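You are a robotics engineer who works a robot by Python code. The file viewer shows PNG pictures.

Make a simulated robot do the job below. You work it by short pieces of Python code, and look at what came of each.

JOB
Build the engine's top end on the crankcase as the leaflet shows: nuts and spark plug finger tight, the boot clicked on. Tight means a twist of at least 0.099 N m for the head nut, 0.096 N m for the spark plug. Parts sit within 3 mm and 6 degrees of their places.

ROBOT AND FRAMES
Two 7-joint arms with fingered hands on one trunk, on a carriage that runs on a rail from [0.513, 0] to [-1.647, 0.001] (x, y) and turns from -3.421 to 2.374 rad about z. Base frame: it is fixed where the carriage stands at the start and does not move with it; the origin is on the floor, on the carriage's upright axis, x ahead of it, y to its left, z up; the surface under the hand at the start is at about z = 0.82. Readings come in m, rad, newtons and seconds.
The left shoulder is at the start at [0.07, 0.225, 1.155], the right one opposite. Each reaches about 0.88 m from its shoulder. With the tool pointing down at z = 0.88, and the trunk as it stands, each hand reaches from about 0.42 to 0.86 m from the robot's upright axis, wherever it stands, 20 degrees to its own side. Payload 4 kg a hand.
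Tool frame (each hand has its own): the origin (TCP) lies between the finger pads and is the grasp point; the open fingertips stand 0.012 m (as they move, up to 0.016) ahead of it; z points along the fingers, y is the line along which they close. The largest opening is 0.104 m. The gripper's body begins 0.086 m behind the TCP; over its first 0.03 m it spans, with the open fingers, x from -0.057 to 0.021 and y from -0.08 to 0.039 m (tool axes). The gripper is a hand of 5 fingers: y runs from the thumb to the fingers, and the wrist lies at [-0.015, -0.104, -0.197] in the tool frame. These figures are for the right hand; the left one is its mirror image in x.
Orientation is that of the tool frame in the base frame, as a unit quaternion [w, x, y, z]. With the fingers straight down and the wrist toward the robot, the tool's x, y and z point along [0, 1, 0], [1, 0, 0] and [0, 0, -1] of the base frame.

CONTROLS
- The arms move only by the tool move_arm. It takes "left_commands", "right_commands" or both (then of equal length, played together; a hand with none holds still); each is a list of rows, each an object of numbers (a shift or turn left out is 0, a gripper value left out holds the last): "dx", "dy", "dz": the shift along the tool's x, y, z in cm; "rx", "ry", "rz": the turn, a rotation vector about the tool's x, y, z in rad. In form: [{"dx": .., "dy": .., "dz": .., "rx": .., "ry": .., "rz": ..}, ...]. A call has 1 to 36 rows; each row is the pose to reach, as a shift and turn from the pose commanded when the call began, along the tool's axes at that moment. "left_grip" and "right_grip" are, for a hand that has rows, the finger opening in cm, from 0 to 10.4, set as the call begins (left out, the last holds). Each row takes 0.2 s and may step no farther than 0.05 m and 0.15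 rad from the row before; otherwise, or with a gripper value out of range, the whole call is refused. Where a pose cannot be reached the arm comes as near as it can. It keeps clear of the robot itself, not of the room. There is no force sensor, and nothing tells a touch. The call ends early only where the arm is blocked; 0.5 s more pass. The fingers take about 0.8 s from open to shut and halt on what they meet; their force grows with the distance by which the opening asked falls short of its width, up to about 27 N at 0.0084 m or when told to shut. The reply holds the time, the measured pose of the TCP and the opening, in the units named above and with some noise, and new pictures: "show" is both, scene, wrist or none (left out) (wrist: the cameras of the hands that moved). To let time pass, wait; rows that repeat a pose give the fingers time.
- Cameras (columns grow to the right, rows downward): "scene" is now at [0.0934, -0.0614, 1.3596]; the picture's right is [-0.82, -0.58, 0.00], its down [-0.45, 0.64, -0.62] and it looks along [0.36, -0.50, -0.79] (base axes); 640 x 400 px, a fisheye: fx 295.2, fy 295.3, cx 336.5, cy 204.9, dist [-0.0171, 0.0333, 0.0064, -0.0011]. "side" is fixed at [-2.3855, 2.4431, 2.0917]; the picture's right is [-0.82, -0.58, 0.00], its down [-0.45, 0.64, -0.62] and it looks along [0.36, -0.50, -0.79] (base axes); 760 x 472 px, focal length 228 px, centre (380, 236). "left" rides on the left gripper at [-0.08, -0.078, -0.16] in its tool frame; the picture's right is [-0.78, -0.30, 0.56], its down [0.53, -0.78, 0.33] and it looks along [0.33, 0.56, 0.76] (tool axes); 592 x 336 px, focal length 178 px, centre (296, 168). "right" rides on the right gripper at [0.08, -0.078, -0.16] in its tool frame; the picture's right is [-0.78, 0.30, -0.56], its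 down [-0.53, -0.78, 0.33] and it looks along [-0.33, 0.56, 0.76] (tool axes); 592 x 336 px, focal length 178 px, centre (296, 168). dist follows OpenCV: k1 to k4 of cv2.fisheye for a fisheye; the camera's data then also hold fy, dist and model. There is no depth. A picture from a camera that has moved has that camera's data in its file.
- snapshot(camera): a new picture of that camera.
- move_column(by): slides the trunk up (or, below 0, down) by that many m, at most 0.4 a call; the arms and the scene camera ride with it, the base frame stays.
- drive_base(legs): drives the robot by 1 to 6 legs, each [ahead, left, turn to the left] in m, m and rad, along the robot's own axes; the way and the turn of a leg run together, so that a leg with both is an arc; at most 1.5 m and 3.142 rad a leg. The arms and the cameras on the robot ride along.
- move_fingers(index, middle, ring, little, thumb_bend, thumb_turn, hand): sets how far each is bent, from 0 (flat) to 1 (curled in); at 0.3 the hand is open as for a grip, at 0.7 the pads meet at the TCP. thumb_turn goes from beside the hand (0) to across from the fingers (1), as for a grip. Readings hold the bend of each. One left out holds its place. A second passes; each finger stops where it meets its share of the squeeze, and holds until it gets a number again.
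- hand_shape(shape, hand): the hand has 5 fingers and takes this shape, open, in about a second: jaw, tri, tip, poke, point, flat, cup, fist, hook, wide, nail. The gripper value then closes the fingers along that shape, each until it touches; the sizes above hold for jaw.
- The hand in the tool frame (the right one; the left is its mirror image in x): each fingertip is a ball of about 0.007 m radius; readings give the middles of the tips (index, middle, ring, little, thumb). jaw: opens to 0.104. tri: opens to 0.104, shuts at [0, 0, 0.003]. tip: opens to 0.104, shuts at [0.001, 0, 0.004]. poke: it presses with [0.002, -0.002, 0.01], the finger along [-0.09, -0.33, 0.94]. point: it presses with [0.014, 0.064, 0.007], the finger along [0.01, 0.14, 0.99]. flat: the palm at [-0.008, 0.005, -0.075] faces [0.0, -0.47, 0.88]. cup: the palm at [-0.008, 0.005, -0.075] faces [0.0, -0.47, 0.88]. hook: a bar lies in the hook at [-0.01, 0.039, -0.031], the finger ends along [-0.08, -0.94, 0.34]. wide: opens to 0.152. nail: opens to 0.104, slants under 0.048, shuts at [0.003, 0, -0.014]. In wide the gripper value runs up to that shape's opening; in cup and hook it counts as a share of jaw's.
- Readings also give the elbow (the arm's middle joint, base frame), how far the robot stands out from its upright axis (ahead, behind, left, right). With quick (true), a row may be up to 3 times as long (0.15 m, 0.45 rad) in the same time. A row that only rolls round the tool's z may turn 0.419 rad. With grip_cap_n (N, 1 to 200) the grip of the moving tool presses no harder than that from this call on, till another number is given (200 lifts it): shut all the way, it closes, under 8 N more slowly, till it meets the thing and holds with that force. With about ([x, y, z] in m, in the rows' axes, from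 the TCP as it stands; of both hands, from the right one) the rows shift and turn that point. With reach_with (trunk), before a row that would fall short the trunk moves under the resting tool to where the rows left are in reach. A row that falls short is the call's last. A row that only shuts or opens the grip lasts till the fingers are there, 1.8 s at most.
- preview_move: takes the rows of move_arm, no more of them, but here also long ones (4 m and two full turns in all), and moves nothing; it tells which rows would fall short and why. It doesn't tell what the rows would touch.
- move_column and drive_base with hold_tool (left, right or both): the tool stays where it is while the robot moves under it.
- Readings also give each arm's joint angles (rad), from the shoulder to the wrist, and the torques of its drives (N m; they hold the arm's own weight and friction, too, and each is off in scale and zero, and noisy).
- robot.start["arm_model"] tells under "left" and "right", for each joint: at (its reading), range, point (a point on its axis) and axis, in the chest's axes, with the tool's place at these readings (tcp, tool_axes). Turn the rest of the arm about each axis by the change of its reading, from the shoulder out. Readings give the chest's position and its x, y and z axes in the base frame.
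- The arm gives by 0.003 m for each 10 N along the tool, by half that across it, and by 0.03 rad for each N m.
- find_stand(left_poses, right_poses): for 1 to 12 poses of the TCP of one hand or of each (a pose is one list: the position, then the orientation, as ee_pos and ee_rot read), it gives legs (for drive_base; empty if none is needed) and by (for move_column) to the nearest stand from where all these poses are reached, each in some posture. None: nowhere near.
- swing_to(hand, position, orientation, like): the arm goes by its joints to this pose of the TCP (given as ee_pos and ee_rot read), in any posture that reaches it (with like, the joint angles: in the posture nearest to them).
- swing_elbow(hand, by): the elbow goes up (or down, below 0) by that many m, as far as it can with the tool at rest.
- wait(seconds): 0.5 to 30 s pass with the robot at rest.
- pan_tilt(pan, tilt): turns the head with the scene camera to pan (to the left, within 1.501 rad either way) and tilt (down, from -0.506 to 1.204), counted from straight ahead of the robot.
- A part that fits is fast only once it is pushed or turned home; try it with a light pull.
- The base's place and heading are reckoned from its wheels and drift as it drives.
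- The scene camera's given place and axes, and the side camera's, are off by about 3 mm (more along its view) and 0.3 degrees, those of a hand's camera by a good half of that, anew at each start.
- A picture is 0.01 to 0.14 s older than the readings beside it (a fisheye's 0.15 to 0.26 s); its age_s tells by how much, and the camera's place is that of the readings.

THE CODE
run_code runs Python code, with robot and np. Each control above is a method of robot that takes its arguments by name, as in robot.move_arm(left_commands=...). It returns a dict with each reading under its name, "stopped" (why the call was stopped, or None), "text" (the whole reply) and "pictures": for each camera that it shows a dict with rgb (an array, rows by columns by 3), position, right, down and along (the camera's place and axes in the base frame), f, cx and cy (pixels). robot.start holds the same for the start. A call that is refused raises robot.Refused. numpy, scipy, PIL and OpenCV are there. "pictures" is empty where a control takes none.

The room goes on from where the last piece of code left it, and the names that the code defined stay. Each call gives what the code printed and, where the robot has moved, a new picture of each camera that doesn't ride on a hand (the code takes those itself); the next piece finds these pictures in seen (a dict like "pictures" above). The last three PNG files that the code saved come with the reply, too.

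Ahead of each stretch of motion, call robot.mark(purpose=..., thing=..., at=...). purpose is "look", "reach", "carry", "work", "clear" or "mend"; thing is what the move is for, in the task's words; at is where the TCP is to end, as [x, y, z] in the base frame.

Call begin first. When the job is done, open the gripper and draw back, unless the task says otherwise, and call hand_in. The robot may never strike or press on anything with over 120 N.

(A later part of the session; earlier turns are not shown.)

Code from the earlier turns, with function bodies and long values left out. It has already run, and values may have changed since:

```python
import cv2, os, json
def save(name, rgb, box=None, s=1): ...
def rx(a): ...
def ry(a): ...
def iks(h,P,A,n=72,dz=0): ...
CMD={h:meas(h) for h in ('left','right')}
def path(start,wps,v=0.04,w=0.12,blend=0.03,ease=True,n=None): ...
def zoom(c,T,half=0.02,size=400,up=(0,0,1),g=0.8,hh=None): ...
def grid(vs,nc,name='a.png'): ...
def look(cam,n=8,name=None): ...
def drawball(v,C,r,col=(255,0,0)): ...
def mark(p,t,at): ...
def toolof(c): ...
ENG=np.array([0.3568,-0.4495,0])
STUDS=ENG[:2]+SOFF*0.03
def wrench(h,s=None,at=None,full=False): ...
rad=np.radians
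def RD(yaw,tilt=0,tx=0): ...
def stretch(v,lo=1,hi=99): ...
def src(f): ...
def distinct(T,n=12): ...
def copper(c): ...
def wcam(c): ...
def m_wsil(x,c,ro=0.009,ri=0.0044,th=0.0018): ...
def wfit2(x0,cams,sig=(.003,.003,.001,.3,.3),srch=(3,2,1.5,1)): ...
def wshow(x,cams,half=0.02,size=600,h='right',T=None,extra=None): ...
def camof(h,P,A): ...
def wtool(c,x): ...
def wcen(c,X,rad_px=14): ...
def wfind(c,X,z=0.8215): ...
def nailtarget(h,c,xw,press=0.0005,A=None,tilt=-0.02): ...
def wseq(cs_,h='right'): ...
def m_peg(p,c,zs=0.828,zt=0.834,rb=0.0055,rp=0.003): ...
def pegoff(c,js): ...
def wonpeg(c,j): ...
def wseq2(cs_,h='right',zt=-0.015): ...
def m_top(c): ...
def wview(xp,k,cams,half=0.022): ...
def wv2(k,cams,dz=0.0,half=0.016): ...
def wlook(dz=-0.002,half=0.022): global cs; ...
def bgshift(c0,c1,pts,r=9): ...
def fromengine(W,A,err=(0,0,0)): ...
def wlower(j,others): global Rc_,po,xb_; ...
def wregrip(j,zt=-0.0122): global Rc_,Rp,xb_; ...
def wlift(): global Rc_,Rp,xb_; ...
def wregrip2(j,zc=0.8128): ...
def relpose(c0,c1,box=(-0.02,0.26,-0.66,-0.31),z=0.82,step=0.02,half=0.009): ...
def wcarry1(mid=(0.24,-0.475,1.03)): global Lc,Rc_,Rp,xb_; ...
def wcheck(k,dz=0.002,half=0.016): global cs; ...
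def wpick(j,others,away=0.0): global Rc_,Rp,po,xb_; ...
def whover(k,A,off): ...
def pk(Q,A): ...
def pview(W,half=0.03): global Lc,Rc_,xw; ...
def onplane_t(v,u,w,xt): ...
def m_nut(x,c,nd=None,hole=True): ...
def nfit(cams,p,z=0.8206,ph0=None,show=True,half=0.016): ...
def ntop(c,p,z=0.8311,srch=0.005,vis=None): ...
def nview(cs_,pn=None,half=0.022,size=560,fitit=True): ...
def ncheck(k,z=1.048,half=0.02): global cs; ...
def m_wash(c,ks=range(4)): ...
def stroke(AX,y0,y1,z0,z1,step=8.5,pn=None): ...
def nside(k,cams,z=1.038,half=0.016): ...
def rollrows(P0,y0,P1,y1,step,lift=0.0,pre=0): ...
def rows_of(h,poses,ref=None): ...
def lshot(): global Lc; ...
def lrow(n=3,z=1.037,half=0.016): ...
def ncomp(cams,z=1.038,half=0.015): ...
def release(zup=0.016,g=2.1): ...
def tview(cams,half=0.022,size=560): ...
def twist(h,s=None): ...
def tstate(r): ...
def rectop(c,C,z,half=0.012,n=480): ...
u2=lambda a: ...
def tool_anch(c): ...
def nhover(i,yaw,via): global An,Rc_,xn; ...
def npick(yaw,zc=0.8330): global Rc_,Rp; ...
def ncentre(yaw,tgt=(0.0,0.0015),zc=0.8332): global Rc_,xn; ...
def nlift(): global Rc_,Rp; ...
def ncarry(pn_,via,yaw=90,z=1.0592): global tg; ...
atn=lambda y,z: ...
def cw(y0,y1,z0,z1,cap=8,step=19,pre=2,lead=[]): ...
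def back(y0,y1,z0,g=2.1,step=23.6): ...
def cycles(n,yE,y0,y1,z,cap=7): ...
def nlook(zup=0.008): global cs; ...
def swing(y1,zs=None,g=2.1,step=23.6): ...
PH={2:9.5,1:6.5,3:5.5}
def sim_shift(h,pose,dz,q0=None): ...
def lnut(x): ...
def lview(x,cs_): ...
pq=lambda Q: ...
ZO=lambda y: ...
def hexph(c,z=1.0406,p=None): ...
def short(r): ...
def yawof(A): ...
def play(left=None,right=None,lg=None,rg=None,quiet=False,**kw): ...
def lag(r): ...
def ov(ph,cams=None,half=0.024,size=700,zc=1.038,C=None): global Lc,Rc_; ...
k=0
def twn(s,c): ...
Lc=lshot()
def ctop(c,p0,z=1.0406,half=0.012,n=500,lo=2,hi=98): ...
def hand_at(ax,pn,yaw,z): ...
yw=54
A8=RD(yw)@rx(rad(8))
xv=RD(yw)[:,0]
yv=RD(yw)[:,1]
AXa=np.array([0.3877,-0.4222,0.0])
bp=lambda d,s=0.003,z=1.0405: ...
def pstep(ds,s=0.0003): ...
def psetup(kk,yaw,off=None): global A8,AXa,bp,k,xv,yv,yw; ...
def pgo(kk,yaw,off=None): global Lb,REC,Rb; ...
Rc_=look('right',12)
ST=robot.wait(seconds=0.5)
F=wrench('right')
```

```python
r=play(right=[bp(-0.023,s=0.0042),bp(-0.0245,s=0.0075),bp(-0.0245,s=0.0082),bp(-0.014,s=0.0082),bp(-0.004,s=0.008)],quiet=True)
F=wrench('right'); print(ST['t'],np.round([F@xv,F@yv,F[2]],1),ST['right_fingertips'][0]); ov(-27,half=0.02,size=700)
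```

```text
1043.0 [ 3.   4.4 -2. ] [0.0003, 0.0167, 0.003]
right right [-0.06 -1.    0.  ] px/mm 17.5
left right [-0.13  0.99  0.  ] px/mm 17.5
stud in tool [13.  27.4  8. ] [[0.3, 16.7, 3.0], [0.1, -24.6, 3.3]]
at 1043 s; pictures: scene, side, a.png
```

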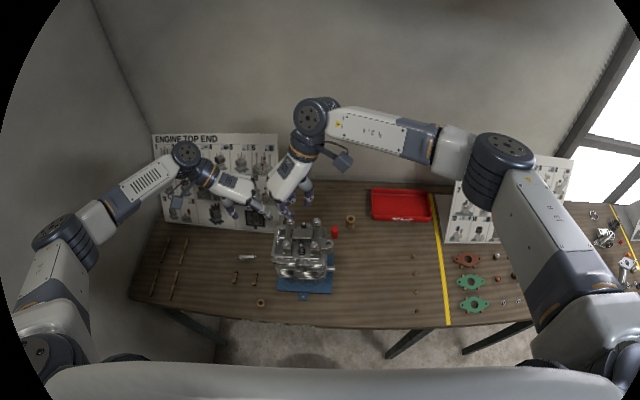

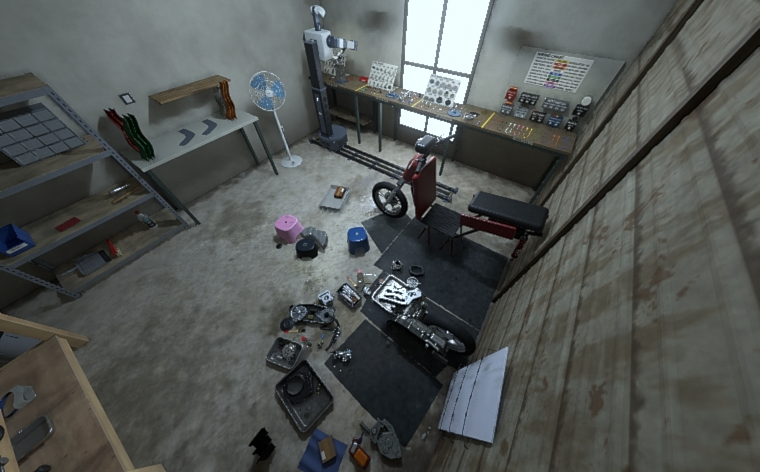

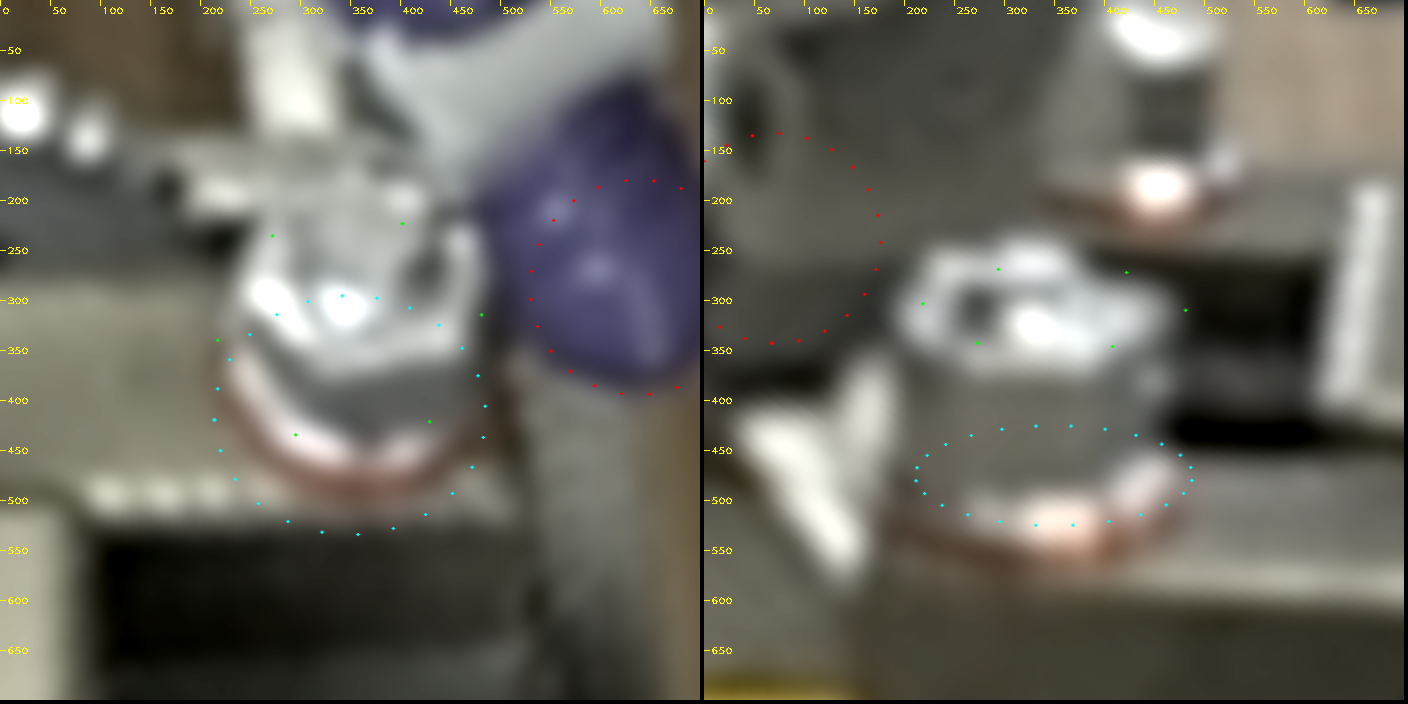

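```python
PH[1]=39.0
mark('reach','head nut',np.r_[STUDS[1],1.045])
r=play(right=[bp(-0.008,s=0.009,z=1.044),bp(-0.008,s=0.009,z=1.053),bp(-0.002,s=0.008,z=1.060)],quiet=True)
TI=np.array([0.0005,0.0105,0.0043])
def ssetup(kk,yaw,off):
    global k,A8,xv,yv,bp,AXa,yw
    k=kk; yw=yaw; A8=RD(yw)@rx(rad(-3)); xv=RD(yw)[:,0]; yv=RD(yw)[:,1]; AXa=np.r_[STUDS[k]+off,0]
    bp=lambda d,s=0.0057,z=1.0402:(AXa+yv*d-xv*s+[0,0,z]-A8@TI,A8)
OFFB=np.array([-0.0015,-0.0015]); ssetup(1,24,OFFB)
r=play(right=path(CMD['right'],[bp(0.016,z=1.058)],0.01,0.13,n=4),rg=0.8,quiet=True); print(r['right_fingertips'][0],r['right_fingertips'][4])
ST=robot.move_fingers(thumb_turn=0.91,thumb_bend=0.585,hand='right'); print(ST['right_fingertips'][0],ST['right_fingertips'][4])
r=play(right=[bp(0.016,z=1.051),bp(0.016,z=1.0435),bp(0.0155)],grip_cap_n=18); ov(PH[k],half=0.024,size=700); Rb,Lb=Rc_,Lc; REC=[]
```

```text
[0.0012, 0.0099, 0.0043] [-0.0005, -0.0107, 0.0031]
[0.0001, 0.0109, 0.0041] [0.0125, -0.0254, 0.0037]
t 1047.2 stopped: None
  right [ 0.394  -0.4837  1.0434] err [ 1.8  1.  -0.5] [-0.2  0.4  0.3] gap 0.0225 F [-0.7 -0.1 -1. ] q [1.23, 0.2, -1.49, 1.31, -1.33, 1.07, 2.13]
right right [-0.31 -0.95  0.  ] px/mm 14.6
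left right [-0.13  0.99  0.  ] px/mm 14.6
stud in tool [ 7.9 -4.4  4.4] [[0.1, 10.9, 4.1], [12.5, -25.4, 3.7]]
at 1047 s; pictures: scene, side, a.png
```

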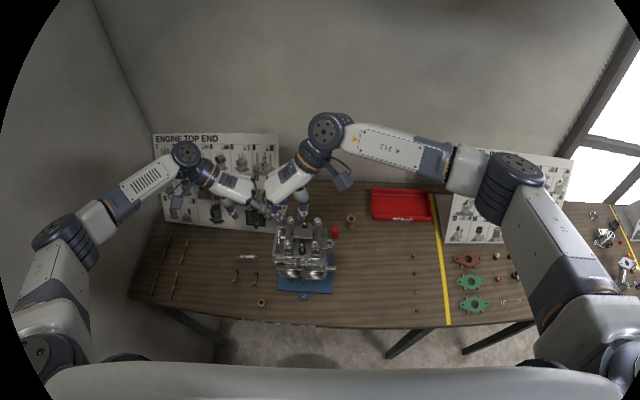

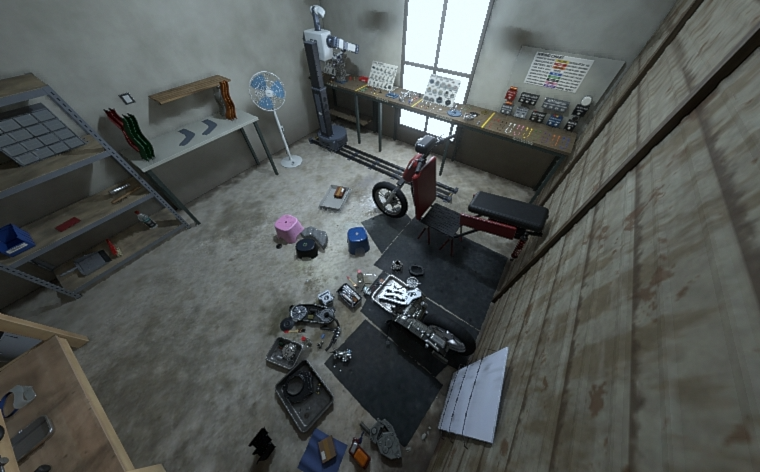

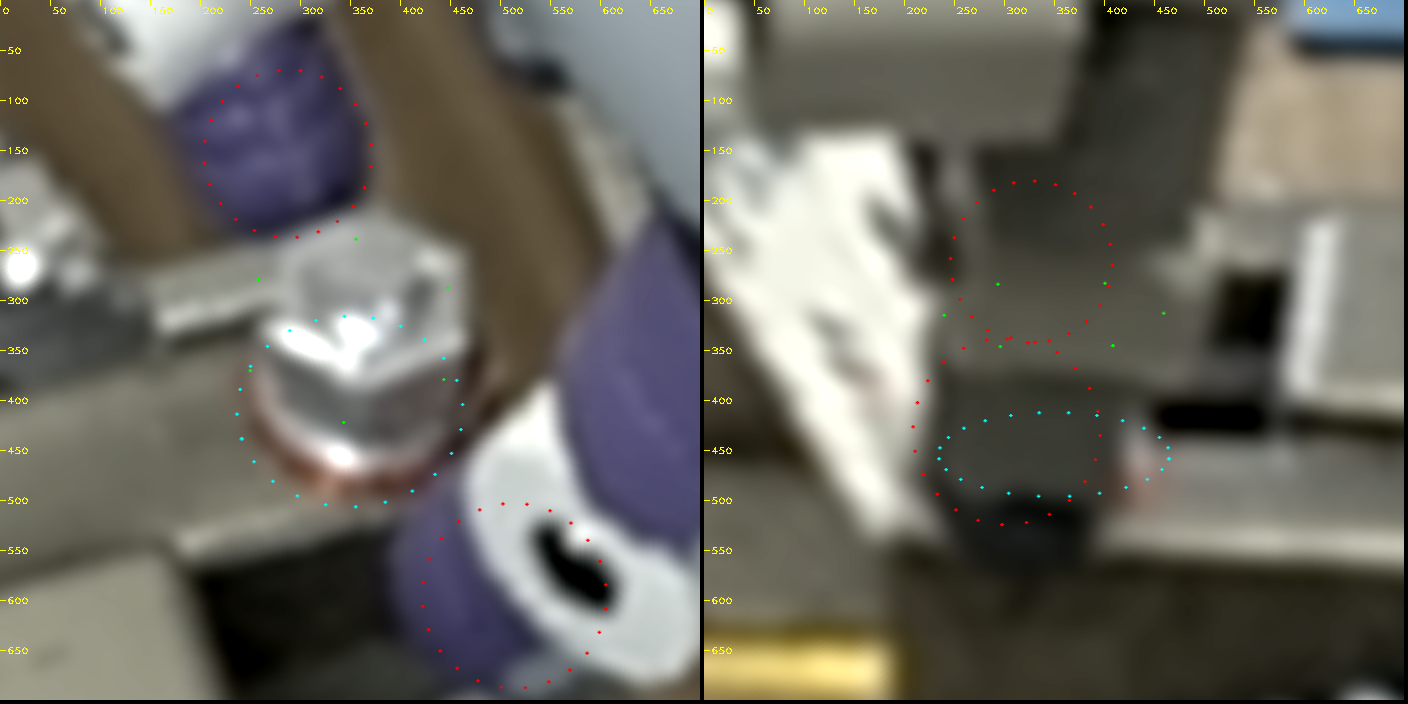

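```python
ov(39)
c1=look('right',10); c2=look('left',10)
print(type(c1), c1.keys())
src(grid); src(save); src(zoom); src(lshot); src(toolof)
```

```text
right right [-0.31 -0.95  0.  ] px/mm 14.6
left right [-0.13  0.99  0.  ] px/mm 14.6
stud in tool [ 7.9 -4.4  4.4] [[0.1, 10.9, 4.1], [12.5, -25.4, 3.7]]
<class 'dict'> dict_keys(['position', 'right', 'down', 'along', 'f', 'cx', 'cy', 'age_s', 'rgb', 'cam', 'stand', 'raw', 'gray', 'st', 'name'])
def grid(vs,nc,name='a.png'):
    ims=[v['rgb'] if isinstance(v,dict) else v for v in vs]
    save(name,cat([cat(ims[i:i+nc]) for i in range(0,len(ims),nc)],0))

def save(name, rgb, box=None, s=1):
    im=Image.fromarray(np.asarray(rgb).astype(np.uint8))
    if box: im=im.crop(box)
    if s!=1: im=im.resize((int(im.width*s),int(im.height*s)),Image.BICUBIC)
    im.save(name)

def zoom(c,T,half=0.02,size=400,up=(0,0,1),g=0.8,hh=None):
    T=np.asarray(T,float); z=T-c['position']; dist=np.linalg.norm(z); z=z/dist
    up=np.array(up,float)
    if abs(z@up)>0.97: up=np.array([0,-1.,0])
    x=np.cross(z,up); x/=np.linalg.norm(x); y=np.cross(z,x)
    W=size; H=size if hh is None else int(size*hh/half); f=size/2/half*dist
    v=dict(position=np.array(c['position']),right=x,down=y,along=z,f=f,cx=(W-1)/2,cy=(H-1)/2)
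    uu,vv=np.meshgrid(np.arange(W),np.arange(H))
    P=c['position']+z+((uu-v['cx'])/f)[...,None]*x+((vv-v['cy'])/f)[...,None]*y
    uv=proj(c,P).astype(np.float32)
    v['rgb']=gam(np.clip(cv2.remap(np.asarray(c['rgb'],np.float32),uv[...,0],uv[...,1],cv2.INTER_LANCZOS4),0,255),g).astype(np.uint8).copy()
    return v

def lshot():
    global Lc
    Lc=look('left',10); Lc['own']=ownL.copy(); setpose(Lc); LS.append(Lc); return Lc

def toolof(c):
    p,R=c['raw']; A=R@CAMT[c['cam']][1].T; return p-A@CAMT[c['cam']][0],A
at 1047 s; pictures: a.png
```

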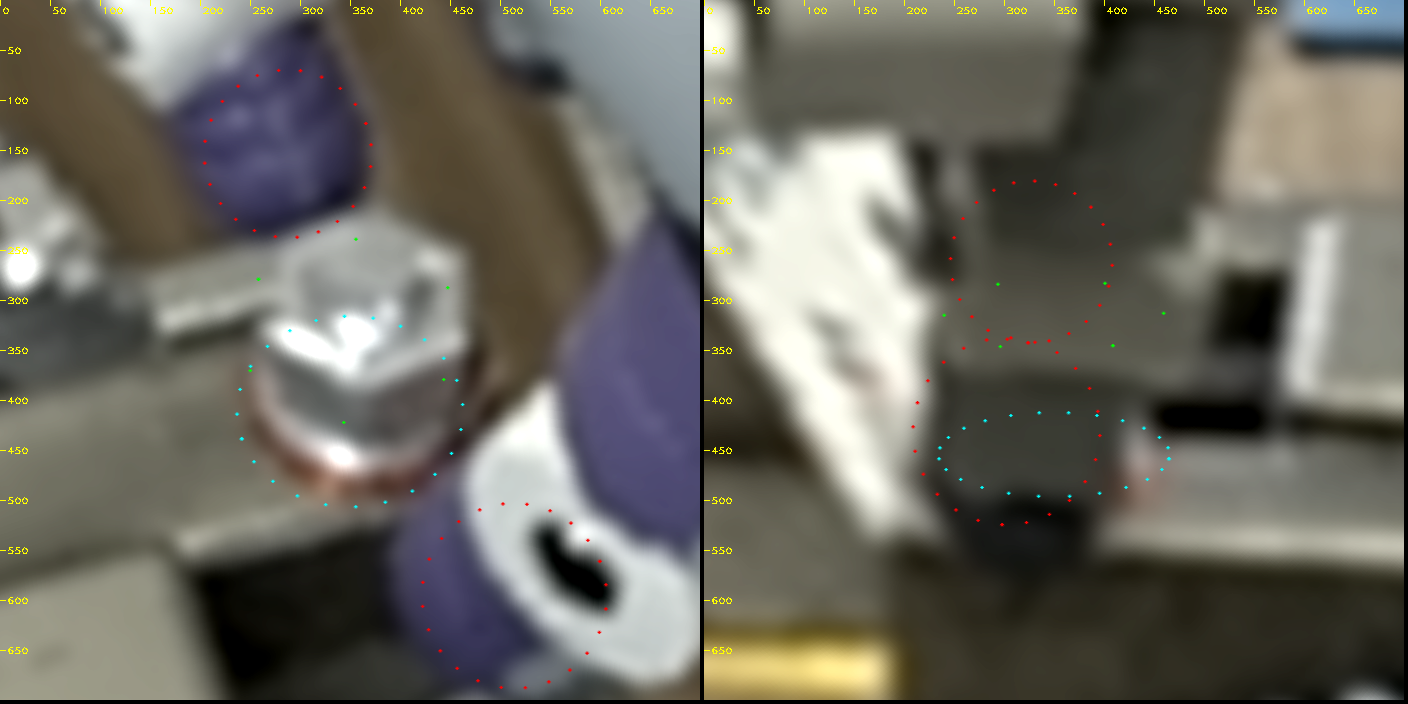

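```python
a=np.concatenate([cv2.resize(np.asarray(c['rgb']).astype(np.uint8),None,fx=2,fy=2,interpolation=cv2.INTER_CUBIC) for c in (c1,c2)],0); save('a.png',a)
print(CMD['right'][0], bp(0.0155)[0], xv, yv, STUDS)
```

```text
[ 0.3922 -0.4847  1.0439] [ 0.3922 -0.4847  1.0439] [-0.4067  0.9135  0.    ] [0.9135 0.4067 0.    ] [[ 0.3868 -0.4195]
 [ 0.3868 -0.4795]
 [ 0.3268 -0.4195]
 [ 0.3268 -0.4795]]
at 1047 s; pictures: a.png
```

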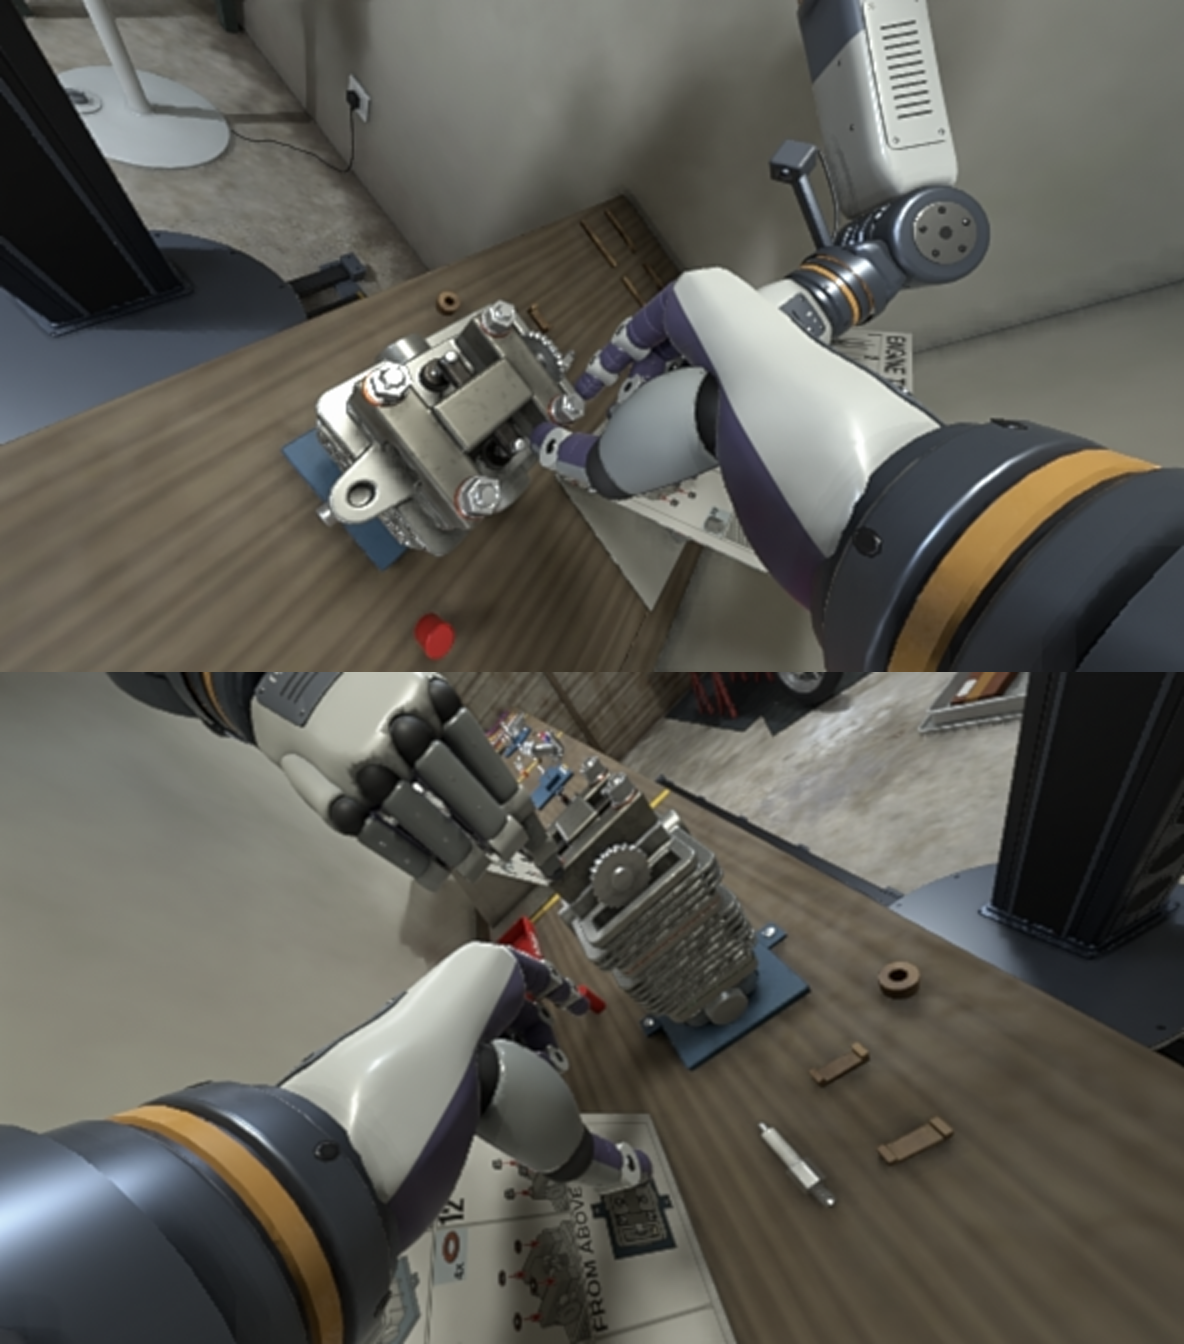

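```python
mark('work','head nut B',bp(0.004)[0])
print(wrench('right').round(1))
r,F=pstep([0.012,0.009,0.007,0.005],s=0.0057)
ov(39)
```

```text
[-0.7 -0.1 -1. ]
1048.3 0.005 None F [-0.3 -3.3 -0.4] tip [ 0.  14.1  4.9] ball(raw) [  -7.5   10.1 1038.5]
right right [-0.26 -0.97  0.  ] px/mm 14.6
left right [-0.13  0.99  0.  ] px/mm 14.6
stud in tool [7.5 4.  5.4] [[0.0, 14.1, 4.9], [12.5, -25.4, 3.7]]
at 1048 s; pictures: scene, side, a.png
```

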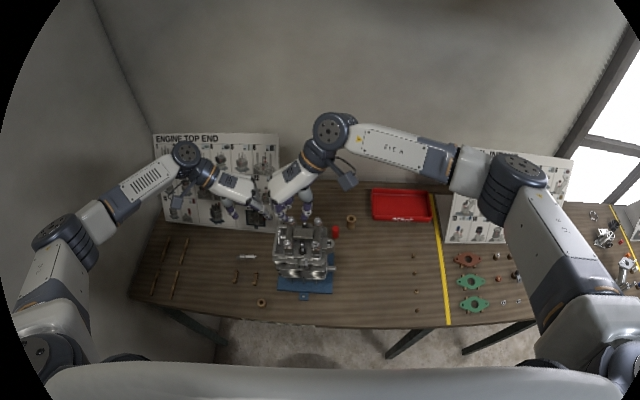

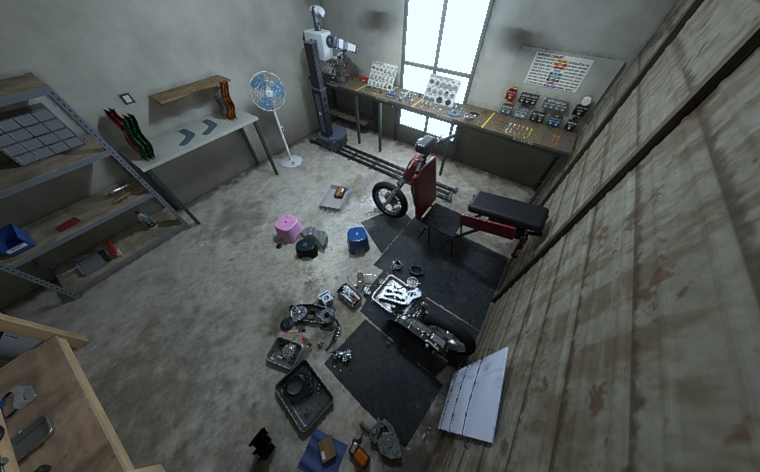

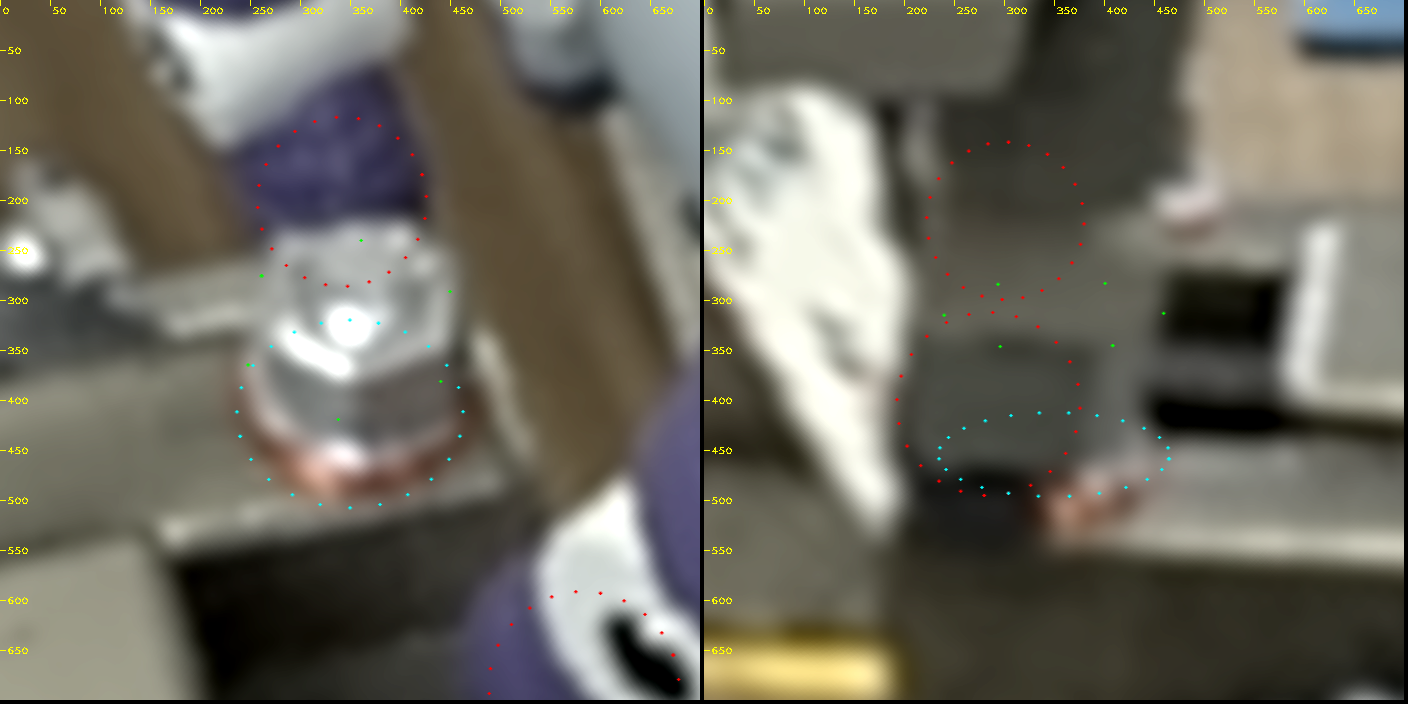

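```python
for r,c,l_ in REC:
    F=wrench('right',r); P,A=toolof(c); Ft=A.T@F
    print(r['t'],np.round(Ft,1),(np.array(r['right_fingertips'][0])*1000).round(1),r['right_bend'][0],r['right_shape'],r['right_finger_gap'])
```

```text
1048.3 [-0.3 -3.3  0.2] [ 0.  14.1  4.9] 0.62 fingers 0.0259
at 1048 s; pictures: none, as the robot has not moved
```

```python
r,F=pstep([0.003,0.001],s=0.0057)
ST=r=robot.move_fingers(thumb_bend=0.74,hand='right')
print(r['t'],r['right_bend'],(np.array(r['right_fingertips'])[[0,4]]*1000).round(1).tolist()); F=wrench('right',r); print(np.round([F@xv,F@yv,F[2]],1))
ov(39)
```

```text
1049.1 0.001 None F [-0.9 -4.5 -1.5] tip [ 0.1 17.4  5.8] ball(raw) [  -8.2   10.4 1039.8]
1050.4 [0.59, 0.93, 0.95, 0.96, 0.74, 0.96] [[0.2, 18.6, 6.0], [13.1, -0.8, 1.4]]
[-0.4 -2.8 -1.1]
right right [-0.23 -0.97  0.  ] px/mm 14.6
left right [-0.14  0.99  0.  ] px/mm 14.6
stud in tool [7.2 9.2 6.4] [[0.2, 18.6, 6.0], [13.1, -0.8, 1.4]]
at 1050 s; pictures: scene, side, a.png
```

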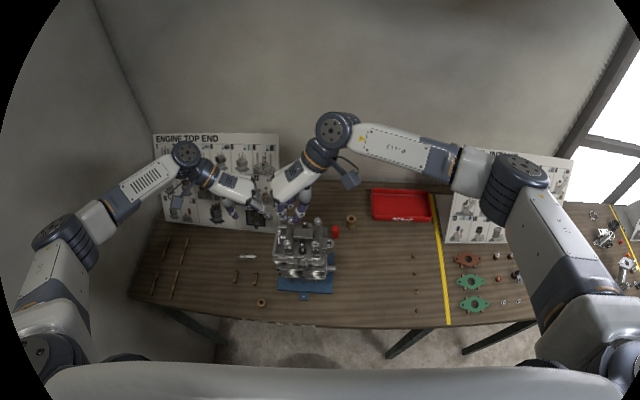

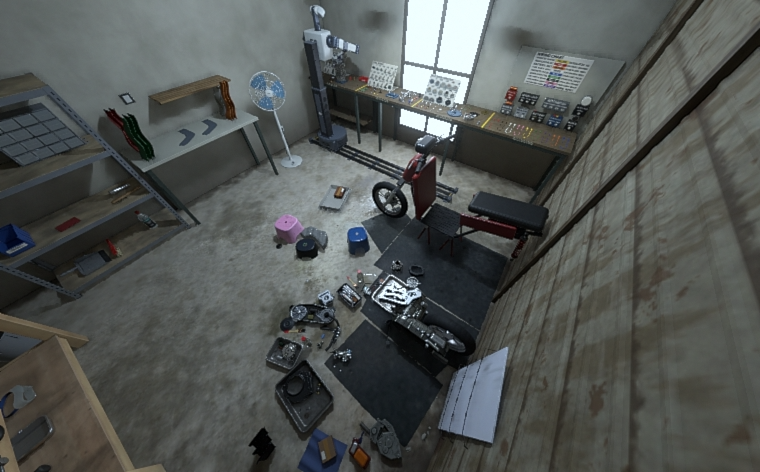

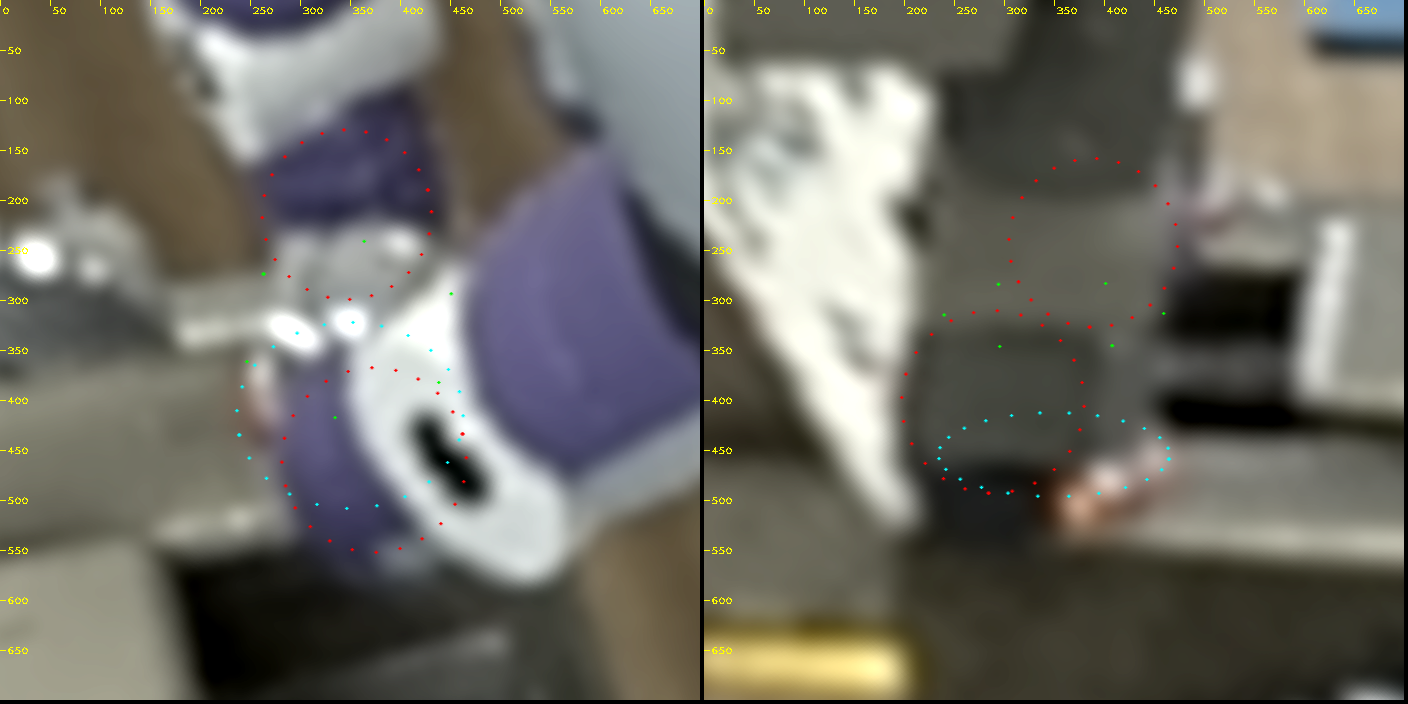

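```python
def rep(r=None):
    r=r or ST; F=wrench('right',r); print(r['t'],r['right_shape'],r['right_bend'],(np.array(r['right_fingertips'])[[0,4]]*1000).round(1).tolist(),'F',np.round([F@xv,F@yv,F[2]],1))
r=play(right=[bp(0.002)]*2,quiet=True,grip_cap_n=100); rep(r)
ov(39)
```

```text
1051.2 fingers [0.59, 0.93, 0.95, 0.96, 0.74, 0.95] [[0.2, 18.6, 6.0], [14.3, -1.5, 0.4]] F [-0.3 -2.3 -1.4]
right right [-0.23 -0.97  0.  ] px/mm 14.6
left right [-0.14  0.99  0.  ] px/mm 14.6
stud in tool [7.  8.8 6.6] [[0.2, 18.6, 6.0], [14.3, -1.5, 0.4]]
at 1051 s; pictures: scene, side, a.png
```

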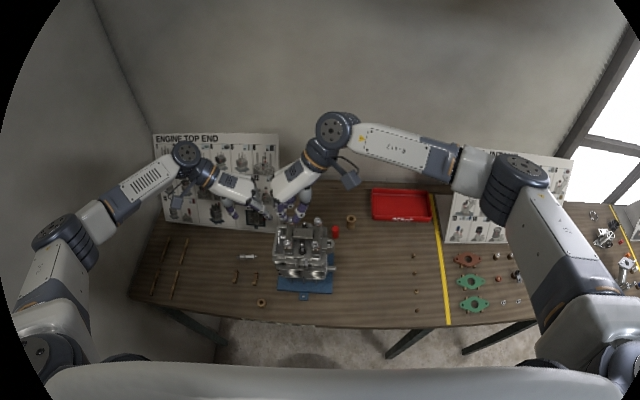

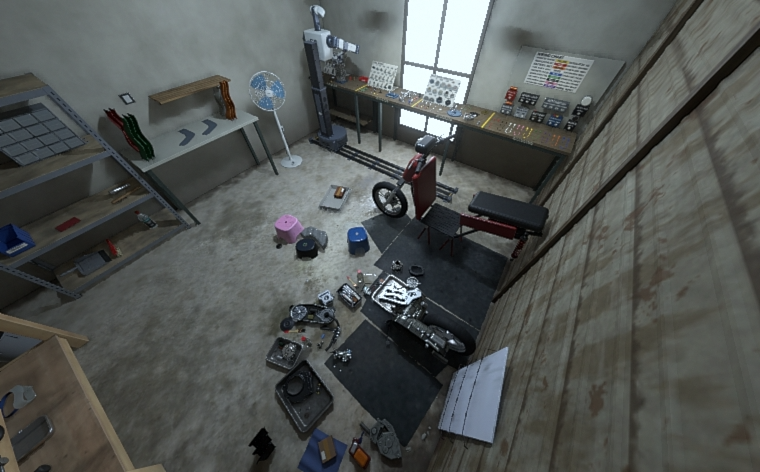

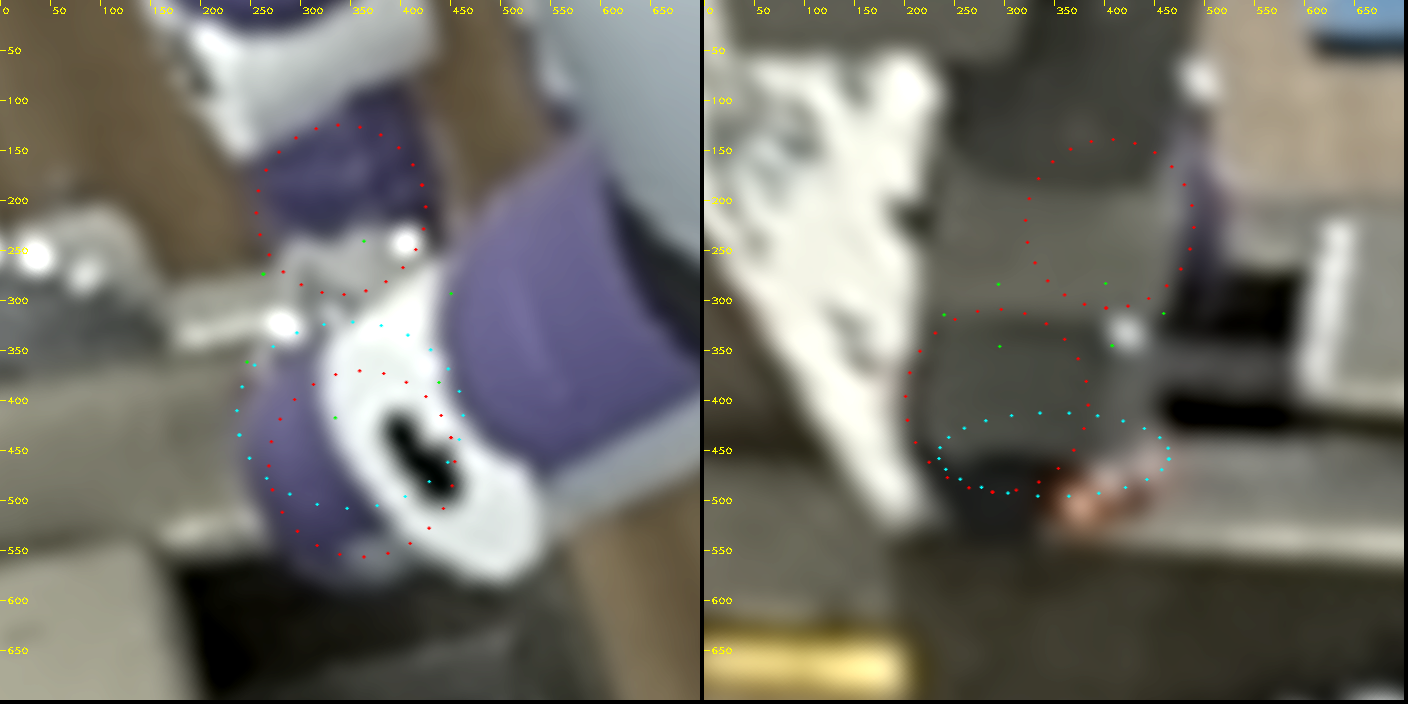

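```python
r=play(right=[bp(d) for d in (-0.001,-0.004,-0.004)],quiet=True); rep(r)
r=play(right=[bp(d) for d in (-0.007,-0.007)],quiet=True); rep(r)
ov(39)
```

```text
1052.2 fingers [0.57, 0.93, 0.95, 0.96, 0.74, 0.97] [[-1.7, 19.9, 6.3], [10.4, -0.6, 1.2]] F [ 0.1 -6.6 -1.2]
1053.0 fingers [0.56, 0.93, 0.95, 0.96, 0.74, 0.96] [[-1.2, 22.1, 6.0], [12.0, -2.0, 1.0]] F [ 0.7 -8.  -0.6]
right right [-0.21 -0.98  0.  ] px/mm 14.6
left right [-0.14  0.99  0.  ] px/mm 14.6
stud in tool [ 7.3 13.7  7.7] [[-1.2, 22.1, 6.0], [12.0, -2.0, 1.0]]
at 1053 s; pictures: scene, side, a.png
```

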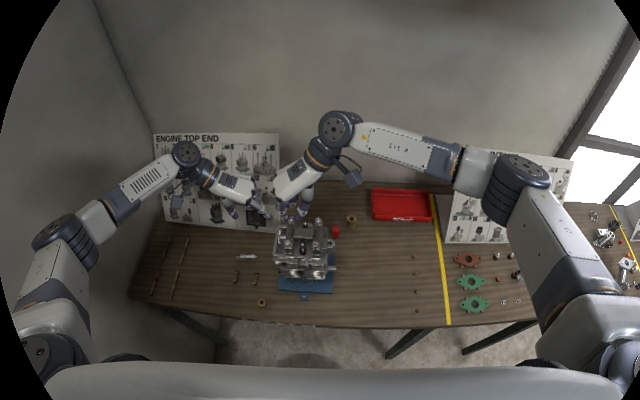

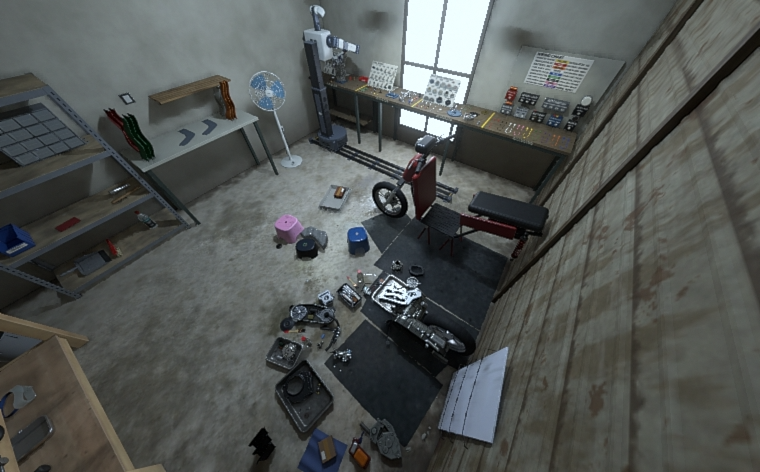

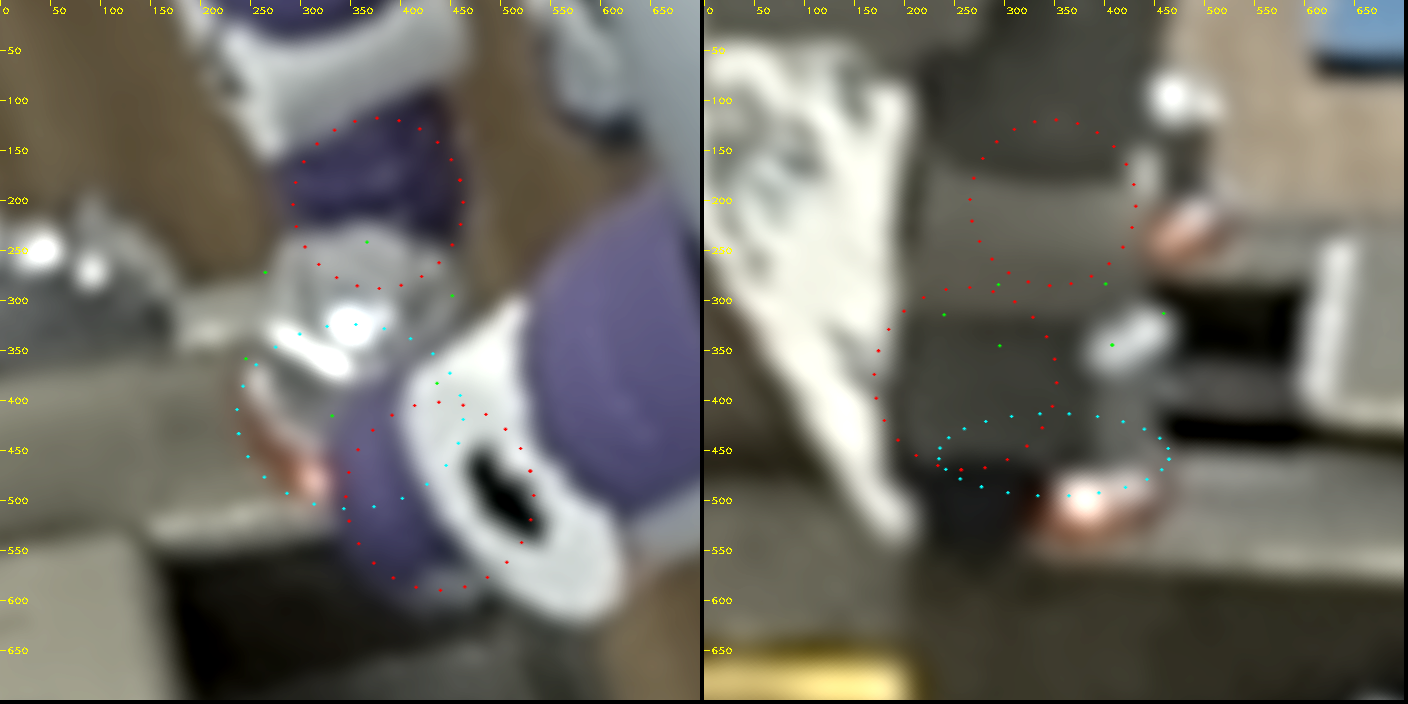

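```python
def SR(yaw,tau): return RD(yaw)@ry(rad(tau))   # tau>0: fingers point toward +x of the upright hand -> +x side down?
A=SR(24,60); print(A.round(2))
CAPS=[((1,17,-4),(1,24,-12),7.5),((1,24,-12),(3,38,-38),8.5),((3,38,-38),(8,24,-75),10),((0,-17,-5),(0,-25,-16),8),((0,-25,-16),(2,-42,-50),11),((2,-42,-50),(6,-38,-95),16),
      ((-9,-3,-46),(-12,26,-34),9),((-25,-7,-55),(-28,22,-42),9),((-36,-9,-62),(-44,18,-52),9),((-12,26,-34),(-11,26,-72),10),((-44,18,-52),(-46,20,-80),10),
      ((-42,15,-82),(8,15,-82),16),((-42,-35,-105),(8,-35,-105),18),((-15,-45,-130),(-15,-104,-197),45),((80,-78,-160),(80,-78,-161),25)]
HPT=np.concatenate([np.c_[np.linspace(a,b,8),np.full(8,r_)] for a,b,r_ in CAPS])/1000
def boxd(Q,c,h):
    q=np.abs(Q-c)-h; return np.linalg.norm(np.maximum(q,0),axis=-1)+np.minimum(q.max(-1),0)
def topd(Q,skip):
    ds=[boxd(Q,ENG+[0.003,0,0.9],np.array([0.069,0.055,0.108])),boxd(Q,ENG+[0,0,1.02],np.array([0.04,0.04,0.0086])),boxd(Q,ENG+[0,0,1.02],np.array([0.02,0.013,0.014])),boxd(Q,ENG+[0.053,0,1.0],np.array([0.005,0.024,0.028]))]
    for j,p in enumerate(STUDS):
        if j==skip: continue
        rr=np.linalg.norm(Q[:,:2]-p,axis=1)
        ds.append(np.hypot(np.maximum(rr-0.008,0),np.maximum(Q[:,2]-1.0406,0))); ds.append(np.hypot(np.maximum(rr-0.004,0),np.maximum(Q[:,2]-1.045,0)))
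    return np.min(ds,0)
def hclr(h,P,A,skip):
    p=HPT[:,:3]*([-1,1,1] if h=='left' else 1); Q=P+p@A.T; d=topd(Q,skip)-HPT[:,3]; i=np.argmin(d[4:24].tolist()+[9]*4+d[28:].tolist())+4
    return d[i],i//8
TC=np.array([0,0,0.004])
def sp(kk,yaw,tau,z=1.0375): A=SR(yaw,tau); return np.r_[STUDS[kk],z]-A@TC,A
for kk in range(4):
  for tau in (62,-58):
    for y0 in (PH[kk]+30-5+60*np.arange(-3,4)):
        ys=np.linspace(y0,y0-55,4); cl=min(hclr('right',*sp(kk,y,tau),kk) for y in ys)
        ms=[]
        for y in (ys[0],ys[-1]):
            o=iks('right',*sp(kk,y,tau),48); ms.append(o[np.argmax(o[:,10])] if len(o) else None)
        if all(m is not None for m in ms): print(kk,tau,y0,'clr',round(cl[0]*1000,1),cl[1],[m[:7].round(1).tolist()+[round(m[10],2)] for m in ms])
```

```text
[[-0.2   0.91 -0.35]
 [ 0.46  0.41  0.79]
 [ 0.87  0.   -0.5 ]]
0 62 -85.5 clr -11.5 10 [[0.7, 0.6, -1.5, 2.0, -0.2, -0.6, 2.3, np.float64(0.51)], [0.1, 0.1, -1.2, 1.9, -1.0, -1.5, 2.5, np.float64(0.46)]]
0 62 -25.5 clr -13.7 10 [[0.9, 0.3, -1.2, 1.3, 2.1, -1.1, -0.2, np.float64(0.72)], [0.8, 0.6, -1.6, 2.0, -0.2, -0.5, 2.4, np.float64(0.54)]]
0 -58 34.5 clr 5.4 4 [[1.3, 0.5, -2.0, 2.0, -0.3, -0.4, 0.3, np.float64(0.48)], [0.5, 0.1, -1.5, 2.0, -0.5, -1.5, -0.0, np.float64(0.53)]]
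0 -58 94.5 clr 3.1 4 [[1.2, 0.3, -1.6, 1.3, -0.7, 1.2, 0.2, np.float64(0.74)], [1.3, 0.5, -2.0, 2.0, -0.2, -0.2, 0.2, np.float64(0.51)]]
1 62 -116.0 clr -13.7 10 [[0.4, 0.3, -1.3, 1.9, -0.5, -1.1, 2.4, np.float64(0.58)], [0.3, -0.3, -1.1, 1.4, -1.1, -1.8, 2.7, np.float64(0.13)]]
1 62 -56.0 clr -9.0 7 [[0.8, 0.5, -1.2, 1.5, 1.9, -0.5, 0.2, np.float64(0.88)], [0.5, 0.4, -1.2, 1.9, -0.4, -1.0, 2.4, np.float64(0.57)]]
1 62 244.0 clr -13.7 10 [[0.4, 0.3, -1.3, 1.9, -0.5, -1.1, 2.4, np.float64(0.58)], [0.3, -0.3, -1.1, 1.4, -1.1, -1.8, 2.7, np.float64(0.13)]]
1 -58 4.0 clr 3.1 4 [[1.2, 0.3, -1.9, 2.0, -0.2, -1.0, 0.4, np.float64(0.54)], [0.6, -0.2, -1.4, 1.5, -0.6, -1.8, 0.2, np.float64(0.24)]]
1 -58 64.0 clr 2.5 2 [[1.1, 0.5, -1.5, 1.5, -0.9, 0.7, 0.6, np.float64(0.89)], [1.2, 0.4, -1.9, 2.0, -0.2, -0.9, 0.4, np.float64(0.54)]]
2 62 -85.5 clr 8.2 0 [[0.6, 0.8, -1.4, 2.1, -0.2, -0.5, 2.3, np.float64(0.44)], [0.2, 0.3, -1.3, 2.0, -0.9, -1.5, 2.5, np.float64(0.46)]]
2 62 -25.5 clr -9.0 7 [[0.8, 0.4, -1.1, 1.3, 2.1, -1.2, -0.2, np.float64(0.79)], [0.8, 0.8, -1.6, 2.0, -0.3, -0.4, 2.5, np.float64(0.48)]]
2 -58 -25.5 clr 1.8 0 [[0.5, 0.3, -1.5, 2.1, -0.5, -1.5, 0.0, np.float64(0.43)], [0.3, -0.3, -1.1, 1.5, -1.1, -1.9, 0.2, np.float64(0.05)]]
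2 -58 34.5 clr 7.2 0 [[1.3, 0.7, -2.1, 2.1, -0.5, -0.3, 0.4, np.float64(0.4)], [0.9, 0.3, -1.8, 2.1, -0.3, -1.6, 0.3, np.float64(0.39)]]
2 -58 94.5 clr 9.0 3 [[1.2, 0.5, -1.7, 1.4, -0.7, 1.2, 0.2, np.float64(0.78)], [1.3, 0.7, -2.1, 2.1, -0.6, -0.2, 0.5, np.float64(0.44)]]
3 62 -89.5 clr 1.9 4 [[0.7, 0.7, -1.4, 1.9, -0.1, -0.4, 2.3, np.float64(0.57)], [0.2, 0.2, -1.1, 1.9, 2.3, 1.4, -0.7, np.float64(0.56)]]
3 62 -29.5 clr 9.0 3 [[0.9, 0.4, -1.1, 1.1, 2.1, -1.2, -0.3, np.float64(0.73)], [0.7, 0.7, -1.4, 1.9, 0.0, -0.3, 2.2, np.float64(0.61)]]
3 -58 -29.5 clr 2.7 2 [[0.5, 0.2, -1.3, 1.9, -0.5, -1.4, -0.0, np.float64(0.56)], [0.5, -0.4, -1.0, 1.2, -0.9, -2.0, 0.3, np.float64(0.04)]]
3 -58 30.5 clr 1.8 0 [[1.2, 0.7, -1.9, 2.0, -0.1, -0.2, 0.1, np.float64(0.54)], [0.8, 0.3, -1.6, 2.0, -0.3, -1.5, 0.3, np.float64(0.53)]]
3 -58 90.5 clr 1.8 0 [[1.3, 0.4, -1.8, 1.2, -0.5, 1.3, 0.0, np.float64(0.75)], [1.2, 0.7, -1.9, 1.9, 0.2, -0.1, -0.3, np.float64(0.58)]]
at 1053 s; pictures: none, as the robot has not moved
```

```python
cR=look('right',10); cL=lshot(); P,A=toolof(cR)
vs=[]
for c,hf in ((cR,0.075),(cL,0.09)):
    v=zoom(c,P+A@[0,0,-0.04],hf,700); 
    for p in HPT[:-16:1][np.tile([1,0,0,0,0,0,0,1],len(CAPS)-2).astype(bool)]: drawball(v,P+A@p[:3],p[3])
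    vs.append(v)
grid(vs,2,'a.png'); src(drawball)
```

```text
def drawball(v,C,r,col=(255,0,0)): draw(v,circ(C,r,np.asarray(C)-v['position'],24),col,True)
at 1053 s; pictures: a.png
```

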